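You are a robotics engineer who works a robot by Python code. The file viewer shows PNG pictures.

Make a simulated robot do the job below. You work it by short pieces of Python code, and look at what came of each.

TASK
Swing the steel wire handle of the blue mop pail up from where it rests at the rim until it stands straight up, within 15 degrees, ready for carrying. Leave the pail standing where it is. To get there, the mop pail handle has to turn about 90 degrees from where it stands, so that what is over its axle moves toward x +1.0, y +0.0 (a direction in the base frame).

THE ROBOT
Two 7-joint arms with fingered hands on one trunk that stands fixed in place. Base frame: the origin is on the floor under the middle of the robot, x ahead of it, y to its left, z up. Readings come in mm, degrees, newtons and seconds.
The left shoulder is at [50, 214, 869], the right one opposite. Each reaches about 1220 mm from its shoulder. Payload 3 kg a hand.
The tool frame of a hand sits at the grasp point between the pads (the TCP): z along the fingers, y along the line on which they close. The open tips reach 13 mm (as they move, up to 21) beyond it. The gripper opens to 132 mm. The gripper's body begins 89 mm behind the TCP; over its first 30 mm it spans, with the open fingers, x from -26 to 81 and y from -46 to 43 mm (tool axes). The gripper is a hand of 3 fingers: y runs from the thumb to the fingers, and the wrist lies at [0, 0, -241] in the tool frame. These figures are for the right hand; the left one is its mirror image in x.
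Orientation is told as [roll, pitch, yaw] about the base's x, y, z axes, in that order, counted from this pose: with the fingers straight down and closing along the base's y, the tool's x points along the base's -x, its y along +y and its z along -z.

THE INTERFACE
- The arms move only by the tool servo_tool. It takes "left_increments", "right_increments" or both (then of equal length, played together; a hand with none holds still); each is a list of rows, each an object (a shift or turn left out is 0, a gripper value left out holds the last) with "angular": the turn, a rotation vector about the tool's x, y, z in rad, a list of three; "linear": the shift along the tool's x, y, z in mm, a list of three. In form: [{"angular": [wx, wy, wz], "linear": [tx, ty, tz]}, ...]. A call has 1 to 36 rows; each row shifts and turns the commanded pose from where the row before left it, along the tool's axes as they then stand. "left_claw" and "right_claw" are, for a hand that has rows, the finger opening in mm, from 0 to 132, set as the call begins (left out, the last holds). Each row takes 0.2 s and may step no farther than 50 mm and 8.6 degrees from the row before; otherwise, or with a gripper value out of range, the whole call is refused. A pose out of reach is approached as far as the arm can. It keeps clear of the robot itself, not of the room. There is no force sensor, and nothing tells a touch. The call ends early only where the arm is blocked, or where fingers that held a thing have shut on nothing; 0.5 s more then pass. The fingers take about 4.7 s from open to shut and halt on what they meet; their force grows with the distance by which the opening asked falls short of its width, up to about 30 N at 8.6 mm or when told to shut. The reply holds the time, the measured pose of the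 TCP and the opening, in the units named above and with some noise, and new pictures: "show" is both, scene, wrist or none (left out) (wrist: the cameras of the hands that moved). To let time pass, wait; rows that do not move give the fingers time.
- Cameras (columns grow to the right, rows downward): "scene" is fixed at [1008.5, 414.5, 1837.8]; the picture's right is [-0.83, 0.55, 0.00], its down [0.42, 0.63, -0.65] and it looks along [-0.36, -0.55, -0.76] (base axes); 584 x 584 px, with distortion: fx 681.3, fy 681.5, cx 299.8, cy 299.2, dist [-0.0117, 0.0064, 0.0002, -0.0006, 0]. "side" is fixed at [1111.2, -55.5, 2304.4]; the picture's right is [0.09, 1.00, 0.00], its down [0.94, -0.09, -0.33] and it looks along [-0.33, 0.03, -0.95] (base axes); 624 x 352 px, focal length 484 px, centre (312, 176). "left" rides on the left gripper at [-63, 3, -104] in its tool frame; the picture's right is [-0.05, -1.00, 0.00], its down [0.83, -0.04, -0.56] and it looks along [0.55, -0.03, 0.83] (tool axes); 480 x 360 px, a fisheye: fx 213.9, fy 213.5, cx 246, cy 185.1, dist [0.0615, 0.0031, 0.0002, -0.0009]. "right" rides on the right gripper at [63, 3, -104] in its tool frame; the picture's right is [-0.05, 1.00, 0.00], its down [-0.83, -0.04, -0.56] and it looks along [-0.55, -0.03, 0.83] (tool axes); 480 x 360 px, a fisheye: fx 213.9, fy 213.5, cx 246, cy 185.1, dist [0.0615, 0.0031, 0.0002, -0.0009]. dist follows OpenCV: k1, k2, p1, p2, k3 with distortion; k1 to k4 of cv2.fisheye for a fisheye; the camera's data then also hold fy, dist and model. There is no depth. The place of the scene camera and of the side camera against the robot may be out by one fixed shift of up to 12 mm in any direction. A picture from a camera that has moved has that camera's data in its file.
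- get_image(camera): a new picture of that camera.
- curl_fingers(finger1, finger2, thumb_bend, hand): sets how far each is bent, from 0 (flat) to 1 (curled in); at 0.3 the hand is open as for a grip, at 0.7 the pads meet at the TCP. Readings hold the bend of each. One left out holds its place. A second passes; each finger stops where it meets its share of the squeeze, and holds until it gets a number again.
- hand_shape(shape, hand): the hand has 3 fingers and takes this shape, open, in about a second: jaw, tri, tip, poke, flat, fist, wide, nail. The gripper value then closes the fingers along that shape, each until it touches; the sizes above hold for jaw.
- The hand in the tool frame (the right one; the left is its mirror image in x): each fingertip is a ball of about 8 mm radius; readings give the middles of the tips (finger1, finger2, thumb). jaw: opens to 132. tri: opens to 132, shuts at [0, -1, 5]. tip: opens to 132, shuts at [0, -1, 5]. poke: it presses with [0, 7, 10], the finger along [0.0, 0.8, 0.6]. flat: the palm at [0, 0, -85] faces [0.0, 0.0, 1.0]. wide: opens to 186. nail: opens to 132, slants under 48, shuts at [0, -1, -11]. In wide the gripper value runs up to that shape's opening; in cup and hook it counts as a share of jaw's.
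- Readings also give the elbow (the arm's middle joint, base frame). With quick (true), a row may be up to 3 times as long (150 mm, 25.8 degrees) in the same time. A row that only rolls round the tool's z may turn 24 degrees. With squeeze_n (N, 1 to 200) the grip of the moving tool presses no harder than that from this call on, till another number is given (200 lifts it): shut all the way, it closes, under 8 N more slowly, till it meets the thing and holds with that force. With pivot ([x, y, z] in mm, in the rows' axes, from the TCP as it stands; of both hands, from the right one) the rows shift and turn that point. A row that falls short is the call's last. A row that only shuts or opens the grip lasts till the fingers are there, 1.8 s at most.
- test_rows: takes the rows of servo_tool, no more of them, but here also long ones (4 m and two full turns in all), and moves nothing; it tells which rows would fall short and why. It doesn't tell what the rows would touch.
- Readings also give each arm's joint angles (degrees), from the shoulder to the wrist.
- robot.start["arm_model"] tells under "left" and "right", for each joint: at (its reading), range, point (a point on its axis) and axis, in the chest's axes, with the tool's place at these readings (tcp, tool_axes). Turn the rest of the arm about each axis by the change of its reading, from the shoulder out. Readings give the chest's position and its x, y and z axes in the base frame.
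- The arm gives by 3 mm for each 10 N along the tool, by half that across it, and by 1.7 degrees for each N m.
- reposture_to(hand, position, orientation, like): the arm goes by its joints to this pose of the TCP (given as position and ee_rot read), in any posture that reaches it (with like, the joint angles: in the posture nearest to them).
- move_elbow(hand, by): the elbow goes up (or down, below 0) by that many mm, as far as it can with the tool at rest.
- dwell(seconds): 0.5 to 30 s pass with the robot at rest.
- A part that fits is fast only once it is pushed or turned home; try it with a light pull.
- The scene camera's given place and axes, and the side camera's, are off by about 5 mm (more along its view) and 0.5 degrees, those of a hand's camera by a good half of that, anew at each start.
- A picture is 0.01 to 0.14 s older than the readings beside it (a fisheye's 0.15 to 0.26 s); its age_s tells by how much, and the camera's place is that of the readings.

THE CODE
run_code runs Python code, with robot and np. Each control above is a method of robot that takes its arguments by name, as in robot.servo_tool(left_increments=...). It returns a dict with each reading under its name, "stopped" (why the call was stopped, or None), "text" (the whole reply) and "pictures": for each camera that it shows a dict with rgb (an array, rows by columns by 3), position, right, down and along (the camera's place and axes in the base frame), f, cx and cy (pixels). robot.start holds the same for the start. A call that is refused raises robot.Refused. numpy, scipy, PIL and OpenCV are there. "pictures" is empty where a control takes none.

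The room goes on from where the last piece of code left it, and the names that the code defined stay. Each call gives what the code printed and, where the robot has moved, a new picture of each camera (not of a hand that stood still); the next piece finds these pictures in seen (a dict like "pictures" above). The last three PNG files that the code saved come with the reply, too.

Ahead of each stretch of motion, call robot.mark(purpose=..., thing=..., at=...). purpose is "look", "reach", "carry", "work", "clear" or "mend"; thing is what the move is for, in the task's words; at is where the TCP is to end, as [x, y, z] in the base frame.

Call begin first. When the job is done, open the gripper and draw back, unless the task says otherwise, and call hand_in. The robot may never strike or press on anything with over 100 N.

Request:
begin()

```text
The code runs in /workdir/runs/start0.
clock: 0.0
left_position: [559.9, 214.9, 1157.4]
left_ee_rot: [0.0, 0.0, 0.0]
left_gripper_width: 131.6
left_shape: jaw
left_bend: [0.3, 0.3, 0.3]
left_fingertips: [[-12.2, 74.3, 5.0], [11.5, 74.5, 4.8], [-0.4, -75.0, 4.1]]
left_joint angles: [-0.7, 5.9, 0.4, 15.4, -0.8, 33.6, 90.3]
left_elbow: [308.6, 215.9, 1467.0]
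right_position: [559.1, -214.2, 1159.6]
right_ee_rot: [-0.1, 0.0, -0.1]
right_gripper_width: 131.9
right_shape: jaw
right_bend: [0.3, 0.3, 0.3]
right_fingertips: [[11.7, 73.5, 4.6], [-11.5, 74.7, 4.3], [0.9, -75.3, 4.2]]
right_joint angles: [-1.3, 5.9, 0.8, 15.4, -1.5, 33.6, -89.3]
right_elbow: [309.1, -216.0, 1467.3]
chest position: [-0.1, -0.5, 953.2]
chest axes: [[1.0, 0.0, 0.0], [0.0, 1.0, 0.0], [0.0, 0.0, 1.0]]
at 0 s; pictures: scene, right, left, side
```

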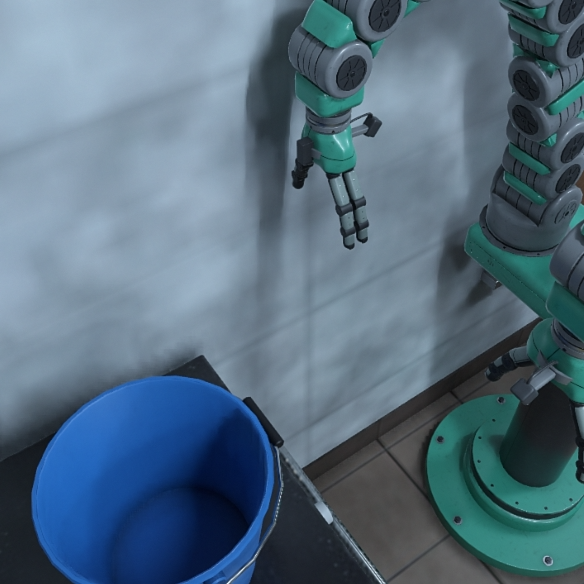

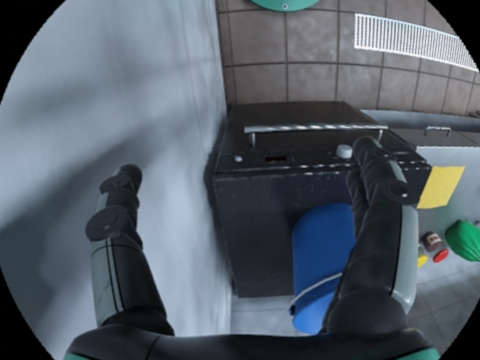

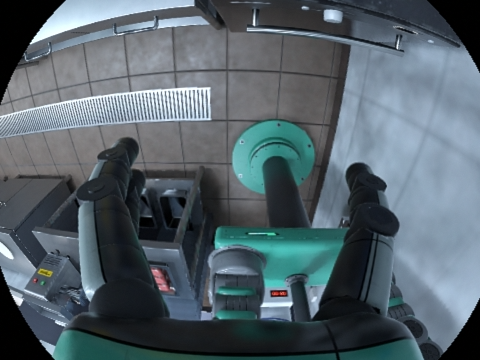

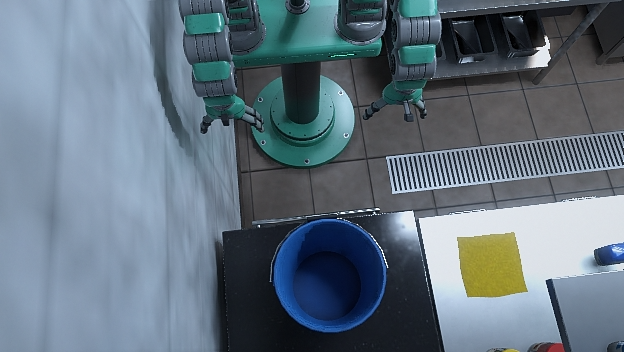

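```python
import cv2
from PIL import Image
P=robot.start['pictures']
for k,v in P.items():
    print(k,{a:(b if a!='rgb' else b.shape) for a,b in v.items()})
print({k:v for k,v in robot.start.items() if k not in('pictures','text')})
def crop(img,box,s,name):
    im=Image.fromarray(np.asarray(img).astype(np.uint8)).crop(box); im=im.resize((im.width*s,im.height*s),Image.BICUBIC); im.save(name)
crop(P['scene']['rgb'],(0,344,340,584),4,'a.png')
crop(P['side']['rgb'],(250,195,410,345),7,'b.png')
crop(P['right']['rgb'],(260,170,400,350),6,'c.png')
```

```text
scene {'position': array([1008.5,  414.5, 1837.8]), 'right': array([-0.8338,  0.5521,  0.    ]), 'down': array([ 0.4176,  0.6306, -0.6542]), 'along': array([-0.3612, -0.5455, -0.7563]), 'f': 681.3, 'cx': 299.8, 'cy': 299.2, 'fy': 681.5, 'dist': array([-0.0117,  0.0064,  0.0002, -0.0006,  0.    ]), 'model': 'radial', 'age_s': 0.024, 'rgb': (584, 584, 3)}
right {'position': array([ 497.3, -208.9, 1263.6]), 'right': array([ 5.560e-02,  9.984e-01, -4.000e-04]), 'down': array([ 0.8309, -0.0461,  0.5544]), 'along': array([ 0.5535, -0.0312, -0.8323]), 'f': 213.9, 'cx': 246.0, 'cy': 185.1, 'fy': 213.5, 'dist': array([ 0.0615,  0.0031,  0.0002, -0.0009]), 'model': 'fisheye', 'age_s': 0.222, 'rgb': (360, 480, 3)}
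left {'position': array([ 621.8,  216.8, 1263.1]), 'right': array([ 5.290e-02, -9.987e-01, -3.000e-04]), 'down': array([-0.8312, -0.0442,  0.5542]), 'along': array([-0.5535, -0.029 , -0.8324]), 'f': 213.9, 'cx': 246.0, 'cy': 185.1, 'fy': 213.5, 'dist': array([ 0.0615,  0.0031,  0.0002, -0.0009]), 'model': 'fisheye', 'age_s': 0.184, 'rgb': (360, 480, 3)}
side {'position': array([1111.2,  -55.5, 2304.4]), 'right': array([0.0943, 0.9955, 0.    ]), 'down': array([ 0.9409, -0.0891, -0.3267]), 'along': array([-0.3252,  0.0308, -0.9451]), 'f': 483.6, 'cx': 312.0, 'cy': 176.0, 'age_s': 0.053, 'rgb': (352, 624, 3)}
{'stopped': None, 'clock': 0.0, 'left_position': [559.9, 214.9, 1157.4], 'left_ee_rot': [0.0, 0.0, 0.0], 'left_gripper_width': 131.6, 'left_shape': 'jaw', 'left_bend': [0.3, 0.3, 0.3], 'left_fingertips': [[-12.2, 74.3, 5.0], [11.5, 74.5, 4.8], [-0.4, -75.0, 4.1]], 'left_joint angles': [-0.7, 5.9, 0.4, 15.4, -0.8, 33.6, 90.3], 'left_elbow': [308.6, 215.9, 1467.0], 'right_position': [559.1, -214.2, 1159.6], 'right_ee_rot': [-0.1, 0.0, -0.1], 'right_gripper_width': 131.9, 'right_shape': 'jaw', 'right_bend': [0.3, 0.3, 0.3], 'right_fingertips': [[11.7, 73.5, 4.6], [-11.5, 74.7, 4.3], [0.9, -75.3, 4.2]], 'right_joint angles': [-1.3, 5.9, 0.8, 15.4, -1.5, 33.6, -89.3], 'right_elbow': [309.1, -216.0, 1467.3], 'chest position': [-0.1, -0.5, 953.2], 'chest axes': [[1.0, 0.0, 0.0], [0.0, 1.0, 0.0], [0.0, 0.0, 1.0]], 'arm_model': {'left': {'at': [-0.69, 5.9, 0.41, 15.39, -0.8, 33.58, 90.29], 'range': [[-141.0, 141.0], [-24.0, 37.0], [-36.0, 36.0], [-17.0, 37.0], [-164.0, 164.0], [-39.0, 39.0], [-172.0, 172.0]], 'point': [[50.0, 213.7, -85.0], [73.3, 213.5, 149.5], [119.4, 213.5, 293.9], [308.6, 215.0, 513.0], [383.0, 214.6, 527.2], [559.0, 213.7, 446.8], [559.0, 213.7, 386.8]], 'axis':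 [[0.0, 0.0, 1.0], [0.036, 2.9998, 0.0], [-1.9051, 0.0229, 0.6084], [0.0306, 3.9995, -0.0547], [-0.9825, 0.005, -0.1863], [0.0152, 3.0, 0.0], [0.0, 0.0, 1.0]], 'slides': [False, False, False, False, False, False, False], 'tcp': [559.0, 213.7, 205.5], 'tool_axes': [[-1.0, 0.0, 0.0], [0.0, 1.0, 0.0], [0.0, 0.0, -1.0]]}, 'right': {'at': [-1.32, 5.9, 0.8, 15.39, -1.53, 33.58, -89.34], 'range': [[-141.0, 141.0], [-24.0, 37.0], [-36.0, 36.0], [-17.0, 37.0], [-164.0, 164.0], [-39.0, 39.0], [-172.0, 172.0]], 'point': [[50.0, -213.8, -85.0], [73.3, -213.2, 149.5], [119.3, -213.2, 293.9], [308.5, -216.3, 513.0], [383.0, -215.6, 527.2], [559.0, -213.9, 446.9], [559.0, -213.8, 386.9]], 'axis': [[0.0, 0.0, -1.0], [-0.0691, 2.9992, 0.0], [1.9049, 0.0439, -0.6079], [-0.0582, 3.9982, 0.1062], [0.9824, 0.0093, 0.1865], [-0.0287, 2.9999, 0.0008], [0.0001, 0.0003, -1.0]], 'slides': [False, False, False, False, False, False, False], 'tcp': [559.0, -213.8, 205.5], 'tool_axes': [[-1.0, 0.0019, -0.0001], [0.0019, 1.0, 0.0003], [0.0001, 0.0003, -1.0]]}}}
at 0 s; pictures: a.png, b.png, c.png
```

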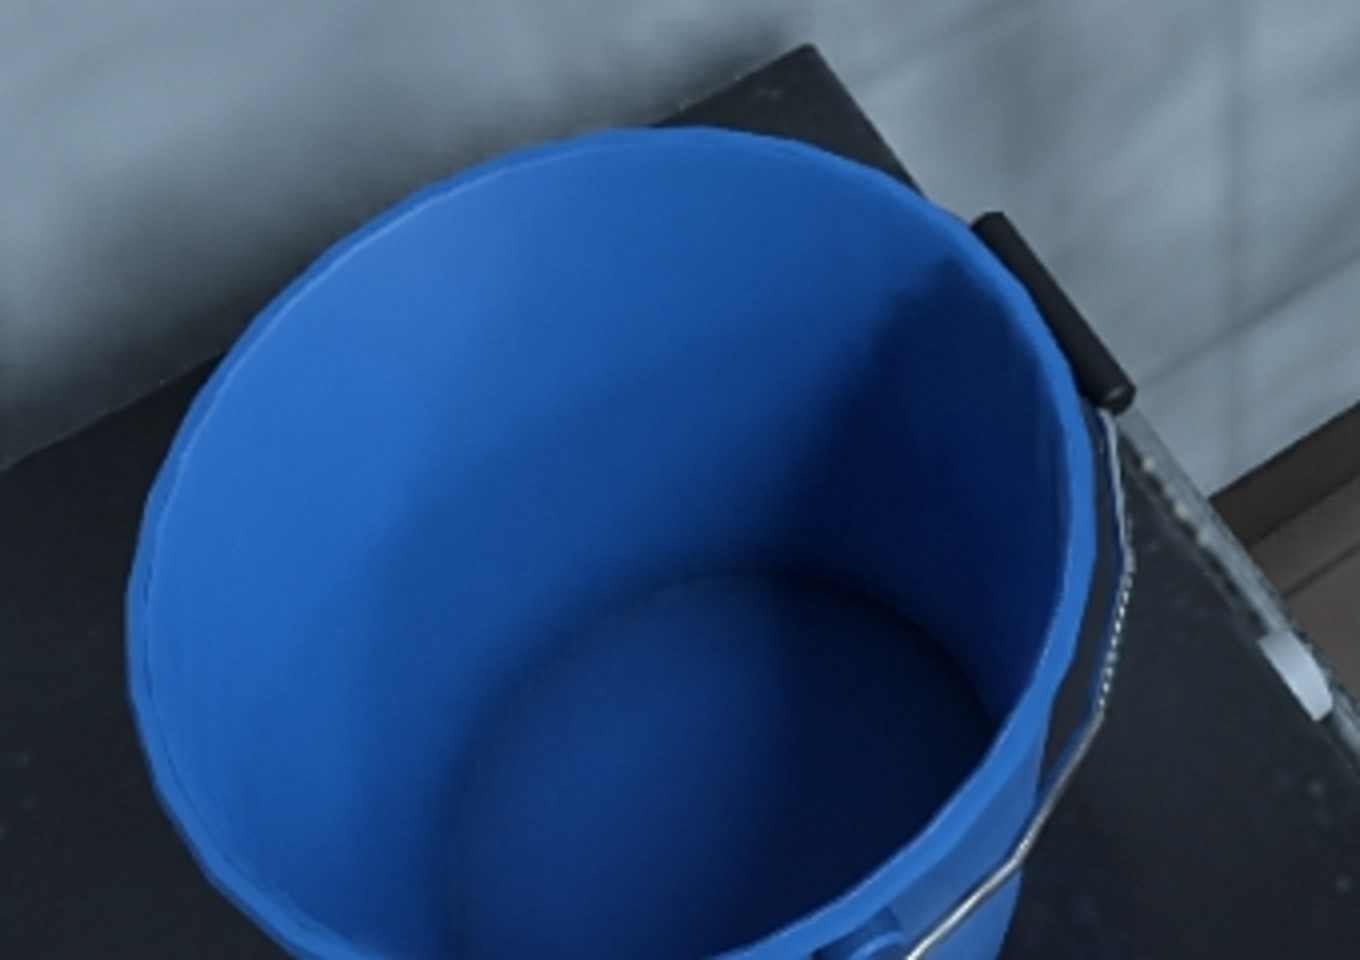

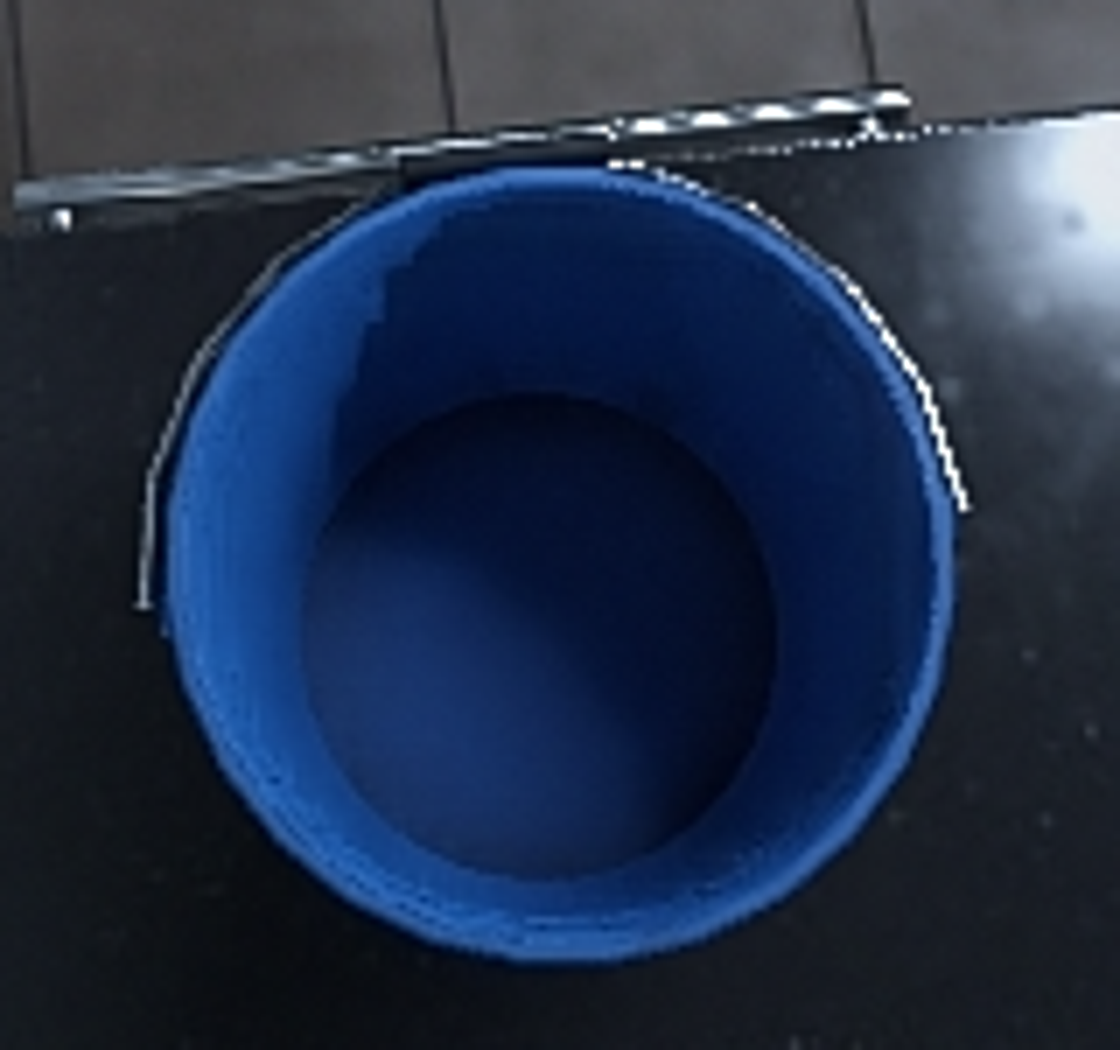

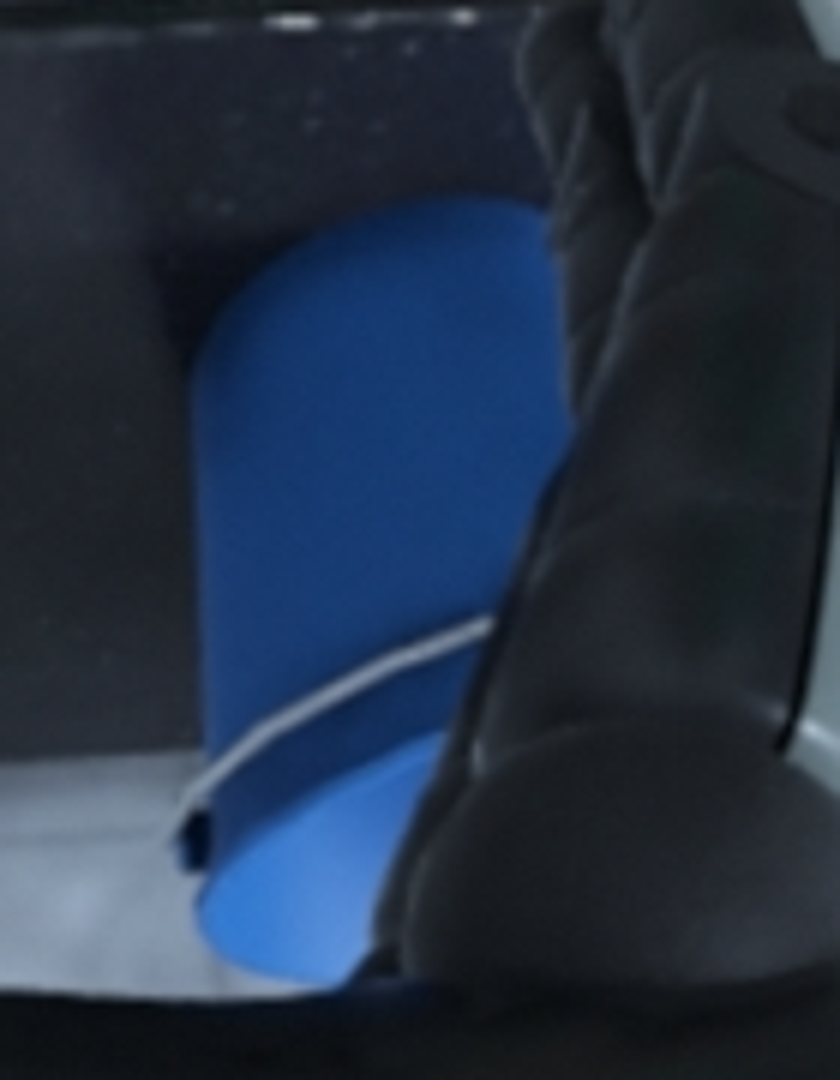

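```python
from scipy.optimize import least_squares
from scipy.spatial.transform import Rotation as Ro
def RK(c):
    R=np.array([c['right'],c['down'],c['along']],float)
    K=np.array([[c['f'],0,c['cx']],[0,c.get('fy',c['f']),c['cy']],[0,0,1.]])
    return R,K
def proj(c,X):
    X=np.atleast_2d(X).astype(float);R,K=RK(c)
    Y=(X-c['position'])@R.T
    m=c.get('model')
    if m=='fisheye':
        r=np.hypot(Y[:,0],Y[:,1]);th=np.arctan2(r,Y[:,2]);k=c['dist']
        td=th*(1+k[0]*th**2+k[1]*th**4+k[2]*th**6+k[3]*th**8)
        return np.c_[K[0,0]*td*Y[:,0]/r+K[0,2],K[1,1]*td*Y[:,1]/r+K[1,2]]
    d=np.array(c['dist'],float) if m else np.zeros(5)
    return cv2.projectPoints(Y,np.zeros(3),np.zeros(3),K,d)[0].reshape(-1,2)
def ray(c,uv):
    R,K=RK(c);p=np.array(uv,float).reshape(1,1,2);m=c.get('model')
    if m=='fisheye':
        x=(uv[0]-K[0,2])/K[0,0];y=(uv[1]-K[1,2])/K[1,1];td=np.hypot(x,y);k=c['dist'];th=td
        for _ in range(30): th=td/(1+k[0]*th**2+k[1]*th**4+k[2]*th**6+k[3]*th**8)
        v=np.array([np.sin(th)*x/td,np.sin(th)*y/td,np.cos(th)])
    else:
        q=cv2.undistortPoints(p,K,np.array(c['dist'],float) if m else np.zeros(5)).ravel();v=np.array([q[0],q[1],1])
    v=R.T@v
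    return np.array(c['position'],float),v/np.linalg.norm(v)
def tri(obs):
    A=np.zeros((3,3));b=np.zeros(3);rs=[ray(c,uv) for c,uv in obs]
    for o,d in rs:
        M=np.eye(3)-np.outer(d,d);A+=M;b+=M@o
    X=np.linalg.solve(A,b)
    return X.round(1),[round(float(np.linalg.norm(np.cross(X-o,d))),1) for o,d in rs]
def onz(c,uv,z):
    o,d=ray(c,uv);return (o+d*(z-o[2])/d[2]).round(1)
sc,sd,rc=P['scene'],P['side'],P['right']
A=lambda x,y:(x/4-.5,344+y/4-.5)
B=lambda x,y:(250+x/7-.5,195+y/7-.5)
C=lambda x,y:(260+x/6-.5,170+y/6-.5)
print('grip -y',tri([(sc,A(985,222)),(sd,B(400,173))]))
print('grip +y',tri([(sc,A(1118,398)),(sd,B(608,153))]))
print('hinge -y',tri([(rc,C(175,838)),(sd,B(145,604))]))
print('corner',tri([(sc,A(808,45)),(sd,(223,231)),(rc,(214,175))]))
rimA=[(128,620),(150,490),(222,352),(330,245),(480,162),(620,128),(720,128),(810,145),(920,192),(1025,290),(1075,380),(1095,500),(1080,630),(135,720),(210,880),(290,950)]
rimB=[(168,540),(185,440),(245,315),(340,222),(480,170),(560,166),(660,180),(770,230),(860,320),(925,430),(954,560),(940,680),(880,810),(780,905),(660,955),(560,965),(440,945),(330,885),(230,780),(180,660)]
def res(p):
    r=[]
    for c,pts in((sc,[A(*q) for q in rimA]),(sd,[B(*q) for q in rimB])):
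        for q in pts:
            o,d=ray(c,q);X=o+d*(p[2]-o[2])/d[2];r.append(np.hypot(*(X[:2]-p[:2]))-p[3])
    return r
s=least_squares(res,[900,0,1100,140]);print(s.x,np.round(s.fun,1))
```

```text
grip -y (array([ 797.8,  -40.2, 1057.5]), [3.4, 3.4])
grip +y (array([ 796.1,   39.2, 1055.2]), [4.1, 4.1])
hinge -y (array([ 953.4, -144.3, 1068.5]), [1.9, 1.9])
corner (array([ 753.8, -300. ,  828.4]), [3.2, 3.3, 0.3])
[ 948.7499136     3.45165101 1082.96125225  142.03717847] [-1.6 -0.7  0.4  0.4  0.8  1.5  1.4  1.6  2.7  3.1  3.9  3.3  3.8 -0.8
  0.8  1.  -2.4 -2.4 -1.2 -0.  -1.8 -3.  -2.8 -2.6 -4.6 -3.1 -1.1 -0.2
  1.6  2.   1.3  0.7  0.7 -0.5 -0.5 -1.8]
at 0 s; pictures: none, as the robot has not moved
```

```python
def avg(cam,n=6):
    ims=[]
    for i in range(n):
        r=robot.get_image(camera=cam);c=r['pictures'][cam];ims.append(c['rgb'].astype(float))
    c=dict(c);c['rgb']=np.mean(ims,0);return c,r
sc,r=avg('scene');sd,_=avg('side');rc,_=avg('right');lc,_=avg('left')
print(r['text'])
def gam(im,g=.6): return (255*(np.asarray(im)/255.)**g).clip(0,255)
crop(gam(sc['rgb']),(200,380,310,584),6,'a.png')
crop(gam(sd['rgb']),(262,205,398,295),10,'b.png')
crop(gam(sc['rgb']),(270,110,400,260),7,'c.png')
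R0=np.diag([-1.,1,-1])
def Rtool(rpy): return Ro.from_euler('xyz',rpy,degrees=True).as_matrix()@R0
def Rp(el,yaw=0):
    # fingers point along +x, el degrees below the horizontal; fingers on top, thumb below
    M=np.array([[0,0,1.],[1,0,0],[0,1,0]])
    return Ro.from_euler('z',yaw,degrees=True).as_matrix()@Ro.from_euler('y',el,degrees=True).as_matrix()@M
def rows_from(p,R,poses):
    out=[]
    for q,Q in poses:
        out.append({'linear':(R.T@(np.array(q)-p)).tolist(),'angular':Ro.from_matrix(R.T@Q).as_rotvec().tolist()});p,R=np.array(q,float),Q
    return out
ax=np.array([949,0,1060.]);L=153
for hand in('left','right'):
  for e0,e1 in((0,90),(0,60),(-15,60),(15,60)):
    p=np.array(robot.start[hand+'_position']);R=Rtool(robot.start[hand+'_ee_rot'])
    poses=[(ax+[-L,0,0]-Rp(e0)[:,2]*70,Rp(e0))]
    for a in range(0,91,10):
        Q=Rp(e0+(e1-e0)*a/90);poses.append((ax+L*np.array([-np.cos(np.radians(a)),0,np.sin(np.radians(a))])-3*Q[:,2],Q))
    t=robot.test_rows(**{hand+'_increments':rows_from(p,R,poses)});print(hand,e0,e1,t['text'])
```

```text
taken
left 0 90 left hand would fall short: row 8, 9, 10, 11 (row 8: the arm can't take that pose from this posture; short by 10.0 mm and 4.0 degrees; no clear posture reaches the last pose from here)
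left fingertips at the last pose, as now bent (base frame): [[1022.0, -13.0, 1213.0], [1022.0, 11.0, 1213.0], [873.0, -1.0, 1214.0]]
left 0 60 left hand would fall short: row 10, 11 (row 10: the arm can't take that pose from this posture; short by 21.0 mm and 5.0 degrees; no clear posture reaches the last pose from here; it does with the tool turned by [0.0, -30.0, 0.0] degrees about the base axes)
left fingertips at the last pose, as now bent (base frame): [[1013.0, -13.0, 1250.0], [1013.0, 11.0, 1250.0], [884.0, -1.0, 1176.0]]
left -15 60 left hand would fall short: row 10, 11 (row 10: the arm can't take that pose from this posture; short by 15.0 mm and 4.0 degrees; no clear posture reaches the last pose from here; it does with the tool turned by [0.0, -30.0, 0.0] degrees about the base axes)
left fingertips at the last pose, as now bent (base frame): [[1013.0, -13.0, 1250.0], [1013.0, 11.0, 1250.0], [884.0, -1.0, 1176.0]]
left 15 60 left hand would fall short: row 10, 11 (row 10: the arm can't take that pose from this posture; short by 30.0 mm and 5.0 degrees; no clear posture reaches the last pose from here; it does with the tool turned by [0.0, -30.0, 0.0] degrees about the base axes)
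left fingertips at the last pose, as now bent (base frame): [[1013.0, -13.0, 1250.0], [1013.0, 11.0, 1250.0], [884.0, -1.0, 1176.0]]
right 0 90 right hand would fall short: row 8, 9, 10, 11 (row 8: joint 5, 7 at its end (1 is at the shoulder); short by 11.0 mm and 4.0 degrees; no clear posture reaches the last pose from here)
right fingertips at the last pose, as now bent (base frame): [[1023.0, 12.0, 1211.0], [1023.0, -12.0, 1211.0], [874.0, 0.0, 1212.0]]
right 0 60 right hand would fall short: row 10, 11 (row 10: joint 5 at its end (1 is at the shoulder); short by 23.0 mm and 6.0 degrees; no clear posture reaches the last pose from here; it does with the tool turned by [18.0, -21.0, 11.0] degrees about the base axes)
right fingertips at the last pose, as now bent (base frame): [[1014.0, 12.0, 1248.0], [1014.0, -12.0, 1248.0], [884.0, 0.0, 1175.0]]
right -15 60 right hand would fall short: row 1, 2, 10, 11 (row 1: joint 4 at its end (1 is at the shoulder); short by 97.0 mm and 42.0 degrees; no clear posture reaches the last pose from here; it does with the tool turned by [18.0, -21.0, 11.0] degrees about the base axes)
right fingertips at the last pose, as now bent (base frame): [[1014.0, 12.0, 1249.0], [1014.0, -12.0, 1248.0], [885.0, 0.0, 1175.0]]
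right 15 60 right hand would fall short: row 9, 10, 11 (row 9: joint 5 at its end (1 is at the shoulder); short by 3.0 mm and 1.0 degrees; no clear posture reaches the last pose from here; it does with the tool turned by [18.0, -21.0, 11.0] degrees about the base axes)
right fingertips at the last pose, as now bent (base frame): [[1014.0, 12.0, 1248.0], [1014.0, -12.0, 1248.0], [884.0, 0.0, 1175.0]]
at 0 s; pictures: scene, side, a.png, b.png, c.png
```

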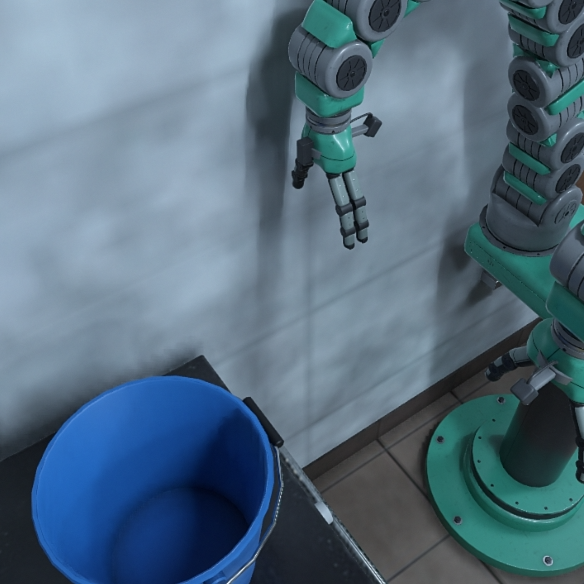

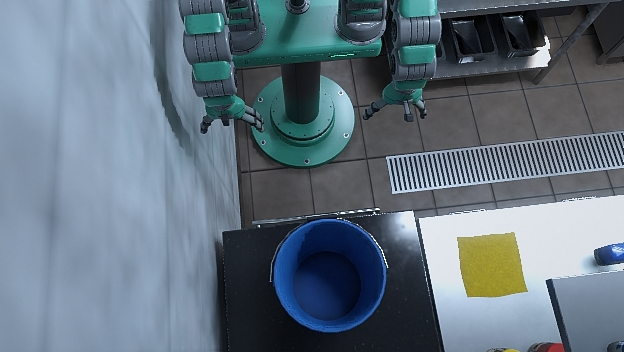

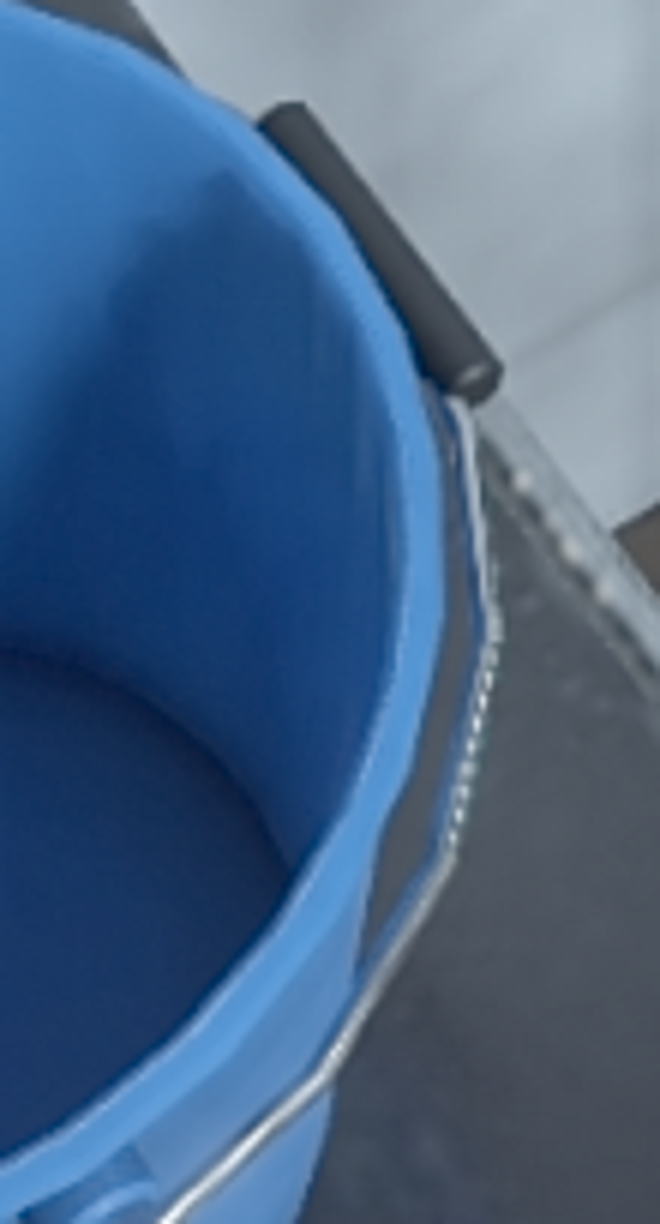

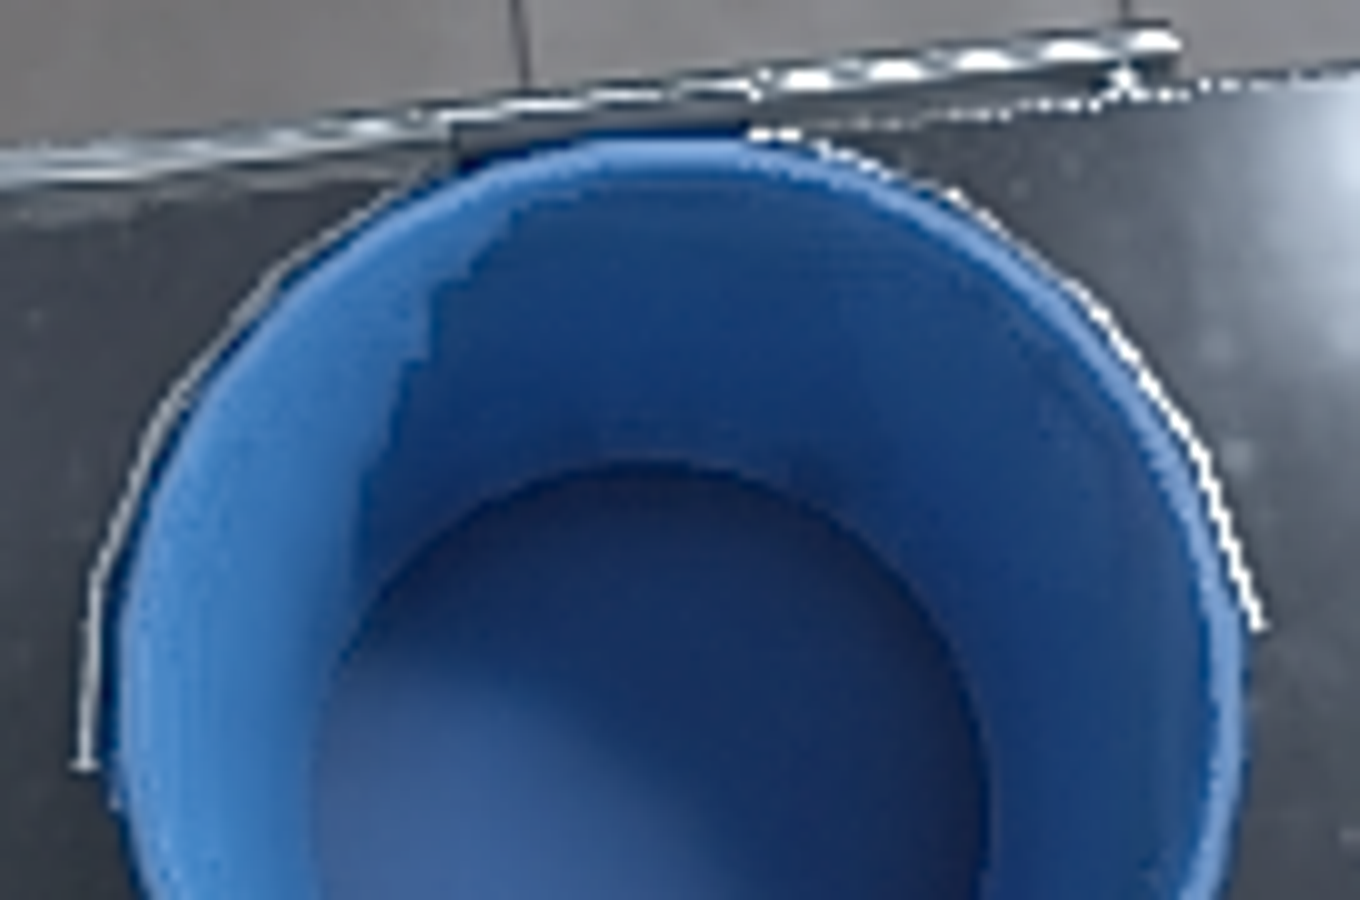

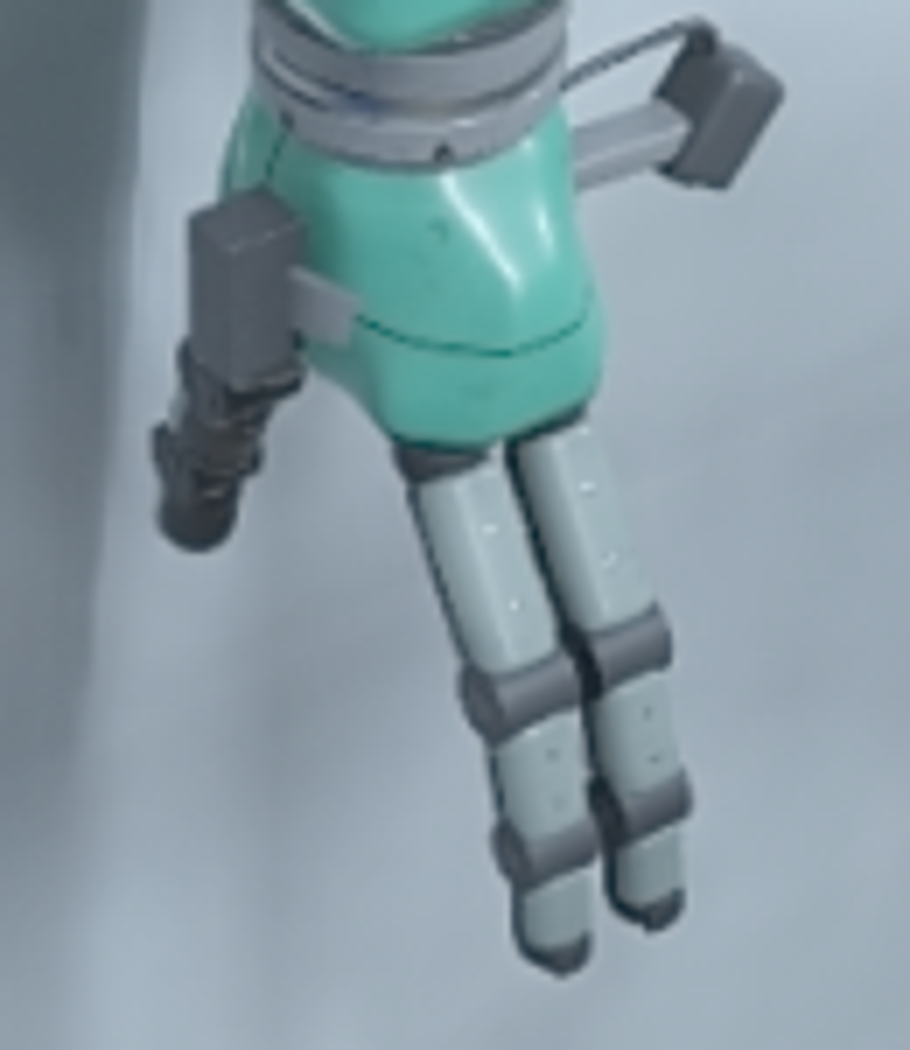

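```python
def tips(r,hand):
    return np.array(r[hand+'_position'])+np.array(r[hand+'_fingertips'])@Rtool(r[hand+'_ee_rot']).T
for h in('right','left'):
    T=tips(robot.start,h);print(h,T.round(0).tolist(),proj(sc,T).round(1).tolist(),proj(sd,T).round(1).tolist())
from PIL import ImageDraw
def over(c,box,s,name,pts=(),lines=(),g=.65):
    im=Image.fromarray(gam(c['rgb'],g).astype(np.uint8)).crop(box);im=im.resize((im.width*s,im.height*s),Image.BICUBIC);d=ImageDraw.Draw(im)
    f=lambda X:(proj(c,X)+.5-np.array(box[:2]))*s
    if len(pts):
        for u,v in f(pts): d.ellipse([u-3,v-3,u+3,v+3],fill='red')
    for l in lines: d.line([tuple(q) for q in f(l)],fill='yellow',width=1)
    im.save(name)
T=np.r_[tips(robot.start,'right'),tips(robot.start,'left')]
t=np.linspace(0,2*np.pi,80)
circ=lambda c,r:np.c_[c[0]+r*np.cos(t),c[1]+r*np.sin(t),c[2]+0*t]
over(sd,(190,70,440,180),6,'a.png',T,[circ([0,0,10],275)])
over(sc,(280,150,584,584),3,'b.png',T,[circ([0,0,10],275)])
for hand in('left','right'):
  for e0,e1 in((0,30),(0,40),(0,45),(0,50),(-15,40),(-25,40),(-35,40)):
    p=np.array(robot.start[hand+'_position']);R=Rtool(robot.start[hand+'_ee_rot'])
    poses=[(ax+[-L,0,0]-Rp(e0)[:,2]*60,Rp(e0))]
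    for a in range(0,91,10):
        Q=Rp(e0+(e1-e0)*a/90);poses.append((ax+[0,0,5]+L*np.array([-np.cos(np.radians(a)),0,np.sin(np.radians(a))])-0*Q[:,2],Q))
    t_=robot.test_rows(**{hand+'_increments':rows_from(p,R,poses)});print(hand,e0,e1,t_['text'].split('\n')[0])
print(t_.keys())
```

```text
right [[548.0, -141.0, 1155.0], [571.0, -140.0, 1155.0], [558.0, -290.0, 1156.0]] [[353.6, 233.0], [341.0, 239.5], [291.4, 180.2]] [[259.3, 119.8], [260.3, 127.8], [202.4, 128.3]]
left [[572.0, 289.0, 1152.0], [548.0, 289.0, 1153.0], [560.0, 140.0, 1153.0]] [[568.7, 470.1], [583.7, 459.3], [482.0, 371.0]] [[422.9, 114.7], [421.5, 106.6], [366.2, 115.3]]
left 0 30 every row is in reach
left 0 40 left hand would fall short: row 11 (row 11: the arm can't take that pose from this posture; short by 4.0 mm and 1.0 degrees; no clear posture reaches the last pose from here; it does with the tool turned by [7.0, -11.0, 8.0] degrees about the base axes)
left 0 45 left hand would fall short: row 11 (row 11: the arm can't take that pose from this posture; short by 17.0 mm and 3.0 degrees; no clear posture reaches the last pose from here; it does with the tool turned by [8.0, -11.0, 7.0] degrees about the base axes)
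left 0 50 left hand would fall short: row 11 (row 11: the arm can't take that pose from this posture; short by 29.0 mm and 6.0 degrees; no clear posture reaches the last pose from here; it does with the tool turned by [0.0, -15.0, 0.0] degrees about the base axes)
left -15 40 left hand would fall short: row 11 (row 11: the arm can't take that pose from this posture; short by 4.0 mm and 1.0 degrees; no clear posture reaches the last pose from here; it does with the tool turned by [7.0, -11.0, 8.0] degrees about the base axes)
left -25 40 left hand would fall short: row 1, 11 (row 1: joint 6, 7 at its end (1 is at the shoulder); short by 4.0 mm and 2.0 degrees; no clear posture reaches the last pose from here; it does with the tool turned by [7.0, -11.0, 8.0] degrees about the base axes)
left -35 40 left hand would fall short: row 1, 2, 11 (row 1: joint 6, 7 at its end (1 is at the shoulder); short by 49.0 mm and 23.0 degrees; no clear posture reaches the last pose from here; it does with the tool turned by [7.0, -11.0, 8.0] degrees about the base axes)
right 0 30 every row is in reach
right 0 40 right hand would fall short: row 11 (row 11: joint 5 at its end (1 is at the shoulder); short by 5.0 mm and 1.0 degrees; no clear posture reaches the last pose from here; it does with the tool turned by [10.0, 0.0, 11.0] degrees about the base axes)
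right 0 45 right hand would fall short: row 11 (row 11: joint 5 at its end (1 is at the shoulder); short by 18.0 mm and 3.0 degrees; no clear posture reaches the last pose from here; it does with the tool turned by [7.0, -11.0, 7.0] degrees about the base axes)
right 0 50 right hand would fall short: row 10, 11 (row 10: joint 5 at its end (1 is at the shoulder); short by 4.0 mm and 1.0 degrees; no clear posture reaches the last pose from here; it does with the tool turned by [8.0, -11.0, 7.0] degrees about the base axes)
right -15 40 right hand would fall short: row 1, 2, 11 (row 1: joint 4 at its end (1 is at the shoulder); short by 91.0 mm and 39.0 degrees; no clear posture reaches the last pose from here; it does with the tool turned by [10.0, 0.0, 11.0] degrees about the base axes)
right -25 40 right hand would fall short: row 1, 2, 11 (row 1: joint 4 at its end (1 is at the shoulder); short by 114.0 mm and 50.0 degrees; no clear posture reaches the last pose from here; it does with the tool turned by [10.0, 0.0, 11.0] degrees about the base axes)
right -35 40 right hand would fall short: row 1, 2, 3, 11 (row 1: joint 4 at its end (1 is at the shoulder); short by 128.0 mm and 58.0 degrees; no clear posture reaches the last pose from here; it does with the tool turned by [10.0, 0.0, 11.0] degrees about the base axes)
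dict_keys(['stopped', 'text', 'right hand would fall short', 'right fingertips at the last pose, as now bent (base frame)', 'pictures'])
at 0 s; pictures: scene, side, a.png, b.png
```

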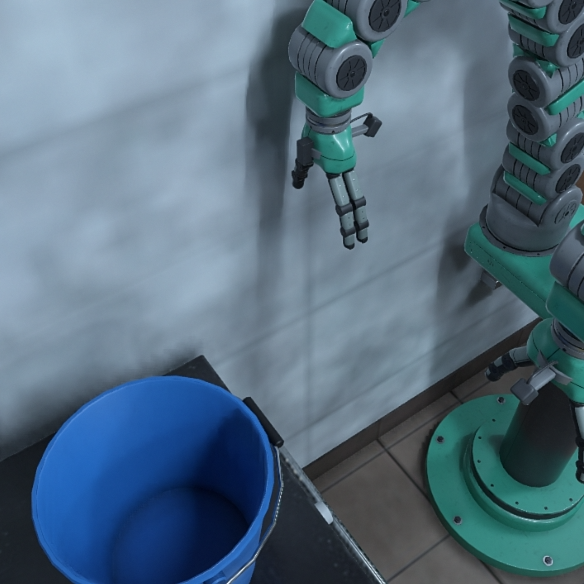

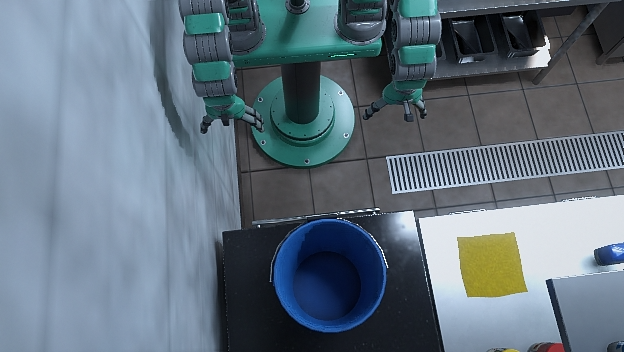

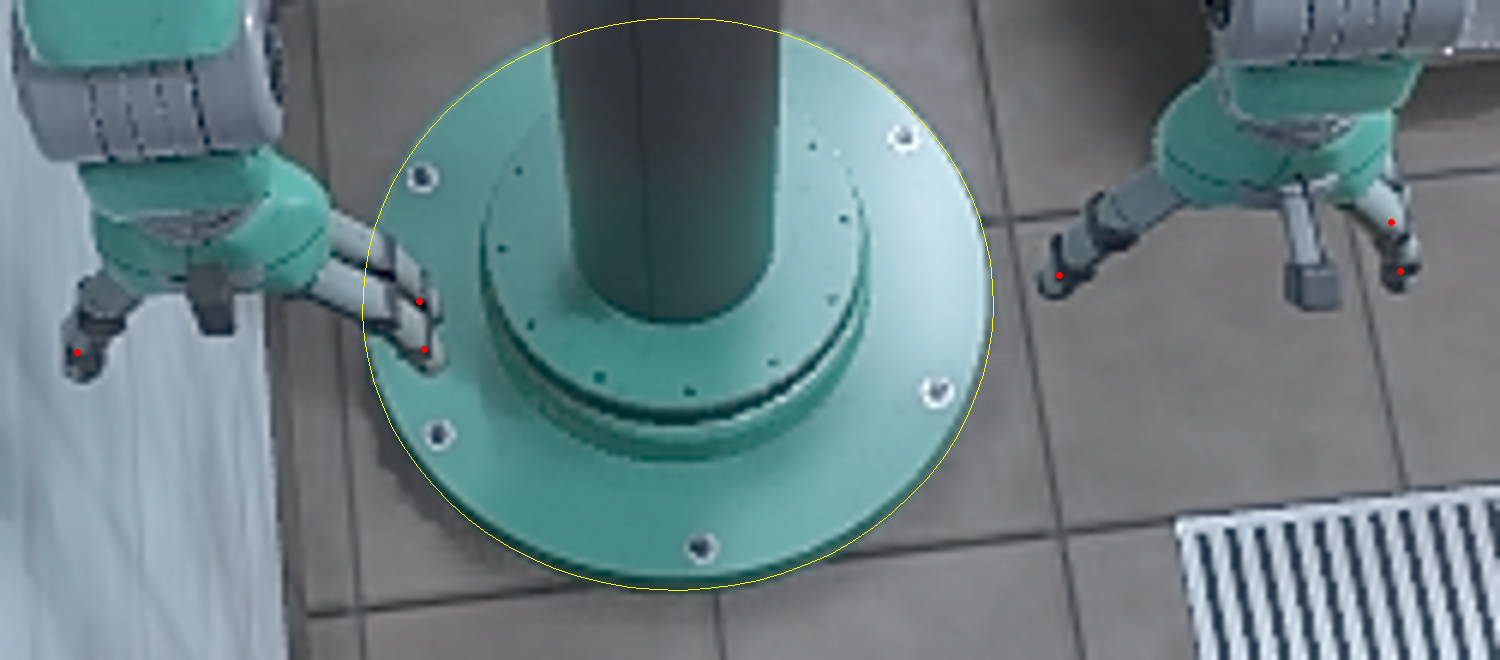

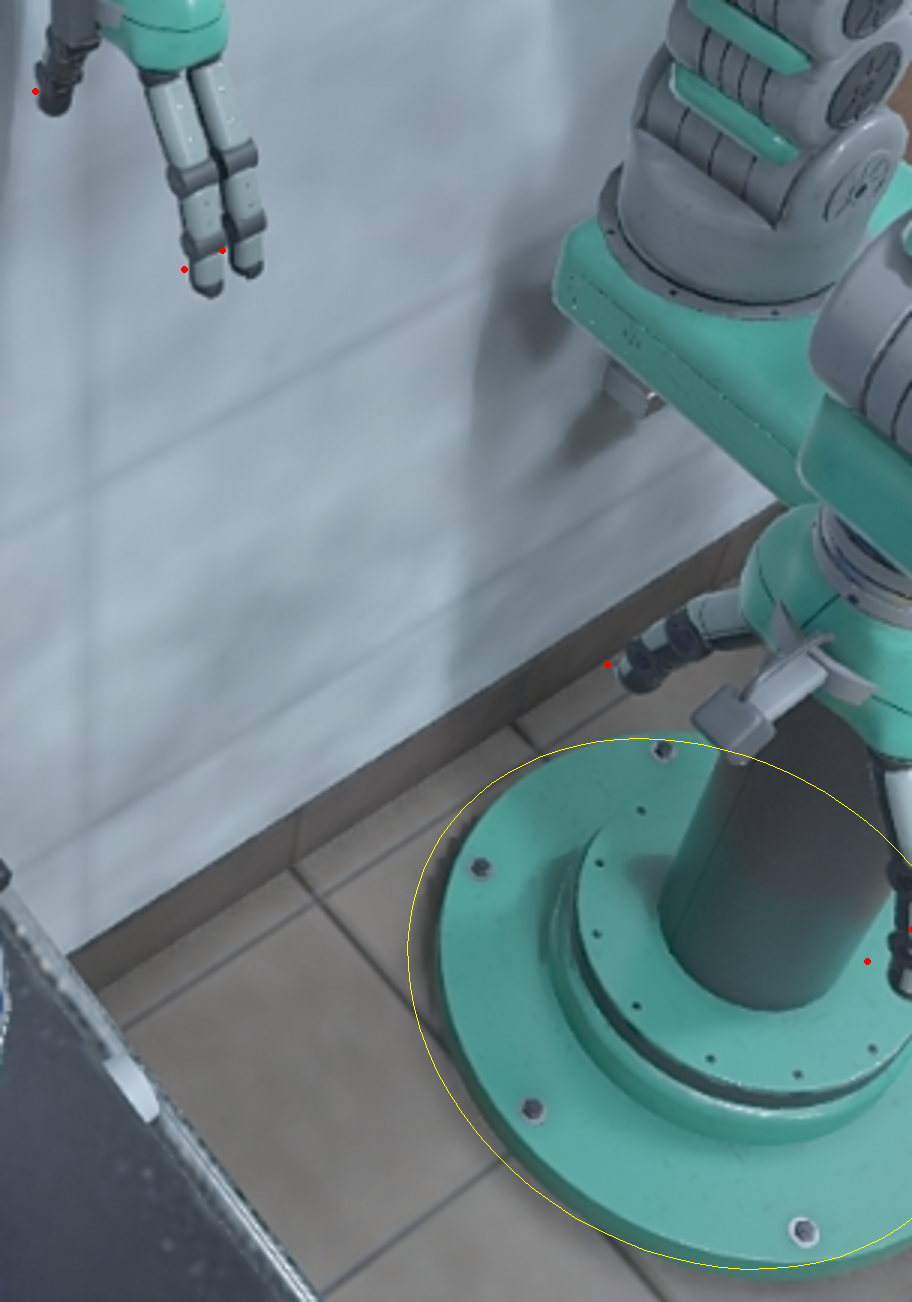

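```python
def adj(c,d):
    c=dict(c);M=Ro.from_rotvec(np.radians(d[3:6])).as_matrix()
    c['position']=np.array(c['position'])+d[:3]
    for k in('right','down','along'): c[k]=M@np.array(c[k])
    return c
def U(box,s): return lambda x,y:np.array([box[0]+x/s-.5,box[1]+y/s-.5])
a_=U((190,70),6);b_=U((280,150),3);g_=U((200,380),6);h_=U((262,205),10)
TR,TL=tips(robot.start,'right'),tips(robot.start,'left')
known=[(0,TR[0],(362.1,237.1)),(0,TR[1],(348.4,243.2)),(0,TR[2],(297.8,182.6)),(0,TL[2],b_(634,673)),(0,TL[0],b_(908,978)),
(1,TR[1],a_(428,358)),(1,TR[0],a_(424,310)),(1,TR[2],a_(81,362)),(1,TL[2],a_(1055,281)),(1,TL[0],a_(1398,274))]
bolts=[(1,0,a_(701,548)),(1,60,a_(937,391)),(1,120,a_(903,137)),(1,-60,a_(438,434)),(1,-120,a_(421,177)),(0,0,b_(533,1110)),(0,60,b_(804,1231)),(0,-60,b_(481,867)),(0,-120,b_(663,749))]
free=[[(0,g_(280,124)),(1,h_(453,150))],[(0,g_(477,381)),(1,h_(753,116))],[(0,A(808,45)),(1,(222.8,231)),(2,(214,175))],[(1,h_(85,766)),(2,C(178,835))]]
def resb(x):
    cs=[adj(sc,x[0:6]),adj(sd,x[6:12]),adj(rc,x[12:18])]
    r=[x[0:3]/7,x[3:6]/.4,x[6:9]/7,x[9:12]/.4,x[12:15]/2.5,x[15:18]/.3]
    for i,X,uv in known: r.append((proj(cs[i],X)[0]-uv)/.9)
    for i,a,uv in bolts: r.append((proj(cs[i],[x[18]*np.cos(np.radians(a)),x[18]*np.sin(np.radians(a)),x[19]])[0]-uv)/.4)
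    for j,f in enumerate(free):
        for i,uv in f: r.append((proj(cs[i],x[24+3*j:27+3*j])[0]-uv)/.6)
    p=x[20:24]
    for c,pts in((cs[0],[A(*q) for q in rimA]),(cs[1],[B(*q) for q in rimB])):
        for q in pts:
            o,d=ray(c,q);X=o+d*(p[2]-o[2])/d[2];r.append([(np.hypot(*(X[:2]-p[:2]))-p[3])/2])
    return np.concatenate(r)
x0=np.r_[np.zeros(18),240,25,949,3,1083,142,797,-40,1057,797,40,1057,754,-300,828,950,-145,1062]
s=least_squares(resb,x0);x=s.x;np.set_printoptions(suppress=True,precision=2,linewidth=160)
print(x[:18].reshape(3,6),x[18:24],x[24:].reshape(-1,3),s.cost);print(s.fun.round(1))
dsc,dsd=x[:6].copy(),x[6:12].copy();sc2,sd2=adj(sc,dsc),adj(sd,dsd)
for z in(1050,1055,1060,1065): print(z,onz(sd2,h_(85,766),z),onz(sd2,h_(1257,628),z),onz(sc2,g_(165,1220),z),onz(sc2,g_(328,1075),z),onz(sc2,g_(450,855),z))
```

```text
[[-0.55 -7.38 -5.52 -0.39 -0.21  0.14]
 [ 4.98 -3.24  6.44  0.08  0.24 -0.12]
 [ 4.24 -2.43  2.52 -0.18 -0.6  -0.18]] [ 245.41   53.03  951.77    1.78 1098.77  140.06] [[ 803.33  -40.98 1072.78]
 [ 802.36   38.29 1077.27]
 [ 758.46 -302.81  842.69]
 [ 954.11 -147.05 1076.79]] 22.758006160562005
[-0.1 -1.1 -0.8 -1.  -0.5  0.3  0.7 -0.5  0.9  0.2  0.6 -0.3  1.7 -1.   1.  -0.6 -2.  -0.6 -1.2 -1.6  0.  -1.1  0.2  0.1  1.4  1.3 -1.1  0.1 -0.  -0.  -0.3
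  0.1  0.3 -0.2  0.7  0.3 -0.2  0.8  0.3 -0.4  0.1 -0.1  0.4 -0.4 -0.   0.3 -0.3  0.1 -0.4 -0.7  0.6 -0.4 -0.7  0.7 -0.1  0.5 -0.1  0.1 -0.  -0.3 -0.2  0.2
 -0.  -0.6  1.5  0.5 -1.7  0.9 -0.   1.   0.5 -0.1 -0.4  0.1 -0.5 -0.   0.5  0.3  0.2  0.1 -0.2 -0.3 -0.1 -0.1  0.2 -0.   0.4 -0.3  0.3  0.3 -0.6 -0.4  0.5
  1.3  0.6 -0.   0.  -0.  -1.2 -0.8 -0.1  0.1  0.6  0.7  0.3 -0.  -0.  -0.4 -0.2 -0.6]
1050 [ 950.7 -149.8 1050. ] [ 944.8  154.9 1050. ] [ 936.9  141.3 1050. ] [ 897.6  134.9 1050. ] [ 855.2  110.9 1050. ]
1055 [ 951.4 -149.4 1055. ] [ 945.5  154.1 1055. ] [ 937.3  143.  1055. ] [ 898.3  136.6 1055. ] [ 856.2  112.8 1055. ]
1060 [ 952.1 -149.  1060. ] [ 946.2  153.2 1060. ] [ 937.8  144.7 1060. ] [ 899.   138.4 1060. ] [ 857.1  114.7 1060. ]
1065 [ 952.7 -148.7 1065. ] [ 946.9  152.4 1065. ] [ 938.2  146.4 1065. ] [ 899.7  140.1 1065. ] [ 858.1  116.6 1065. ]
at 0 s; pictures: none, as the robot has not moved
```

```python
from scipy.spatial.transform import Slerp
def prof(n,k=4):
    w=np.minimum(np.minimum(np.arange(1,n+1),np.arange(n,0,-1))/k,1.);return np.cumsum(w)/w.sum()
ax=np.array([951.5,0,1077.]);L=149.5;G=np.array([802.5,0,1075.])
p0=np.array(robot.start['left_position']);Rs=Rtool(robot.start['left_ee_rot'])
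e0=-12
pre=G-Rp(e0)[:,2]*50
ctrl=pre-Rp(e0)[:,2]*80+[0,10,15]
sl=Slerp([0,1],Ro.from_matrix([Rs,Rp(e0)]))
app=[((1-u)**2*p0+2*u*(1-u)*ctrl+u*u*pre,sl(u).as_matrix()) for u in prof(20)]
rw=rows_from(p0,Rs,app)
print(max(np.linalg.norm(r['linear']) for r in rw),max(np.degrees(np.linalg.norm(r['angular'])) for r in rw))
for e1 in(25,30,33,36):
    poses=list(app)
    for a in range(0,91,10):
        Q=Rp(e0+(e1-e0)*a/90);poses.append((ax+L*np.array([-np.cos(np.radians(a)),0,np.sin(np.radians(a))]),Q))
    poses.append((poses[-1][0]-Q[:,2]*50,Q));poses.append((poses[-1][0]+[-100,0,10],Q))
    print(e1,robot.test_rows(left_increments=rows_from(p0,Rs,poses))['text'])
```

```text
26.920104013317662 7.47963192235725
25 every row is in reach
left fingertips at the last pose, as now bent (base frame): [[841.0, -13.0, 1324.0], [841.0, 11.0, 1324.0], [777.0, -1.0, 1190.0]]
30 every row is in reach
left fingertips at the last pose, as now bent (base frame): [[849.0, -13.0, 1325.0], [849.0, 11.0, 1325.0], [773.0, -1.0, 1196.0]]
33 every row is in reach
left fingertips at the last pose, as now bent (base frame): [[853.0, -13.0, 1325.0], [853.0, 11.0, 1325.0], [771.0, -1.0, 1200.0]]
36 every row is in reach
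left fingertips at the last pose, as now bent (base frame): [[858.0, -13.0, 1325.0], [858.0, 11.0, 1325.0], [769.0, -1.0, 1205.0]]
at 0 s; pictures: scene, side
```

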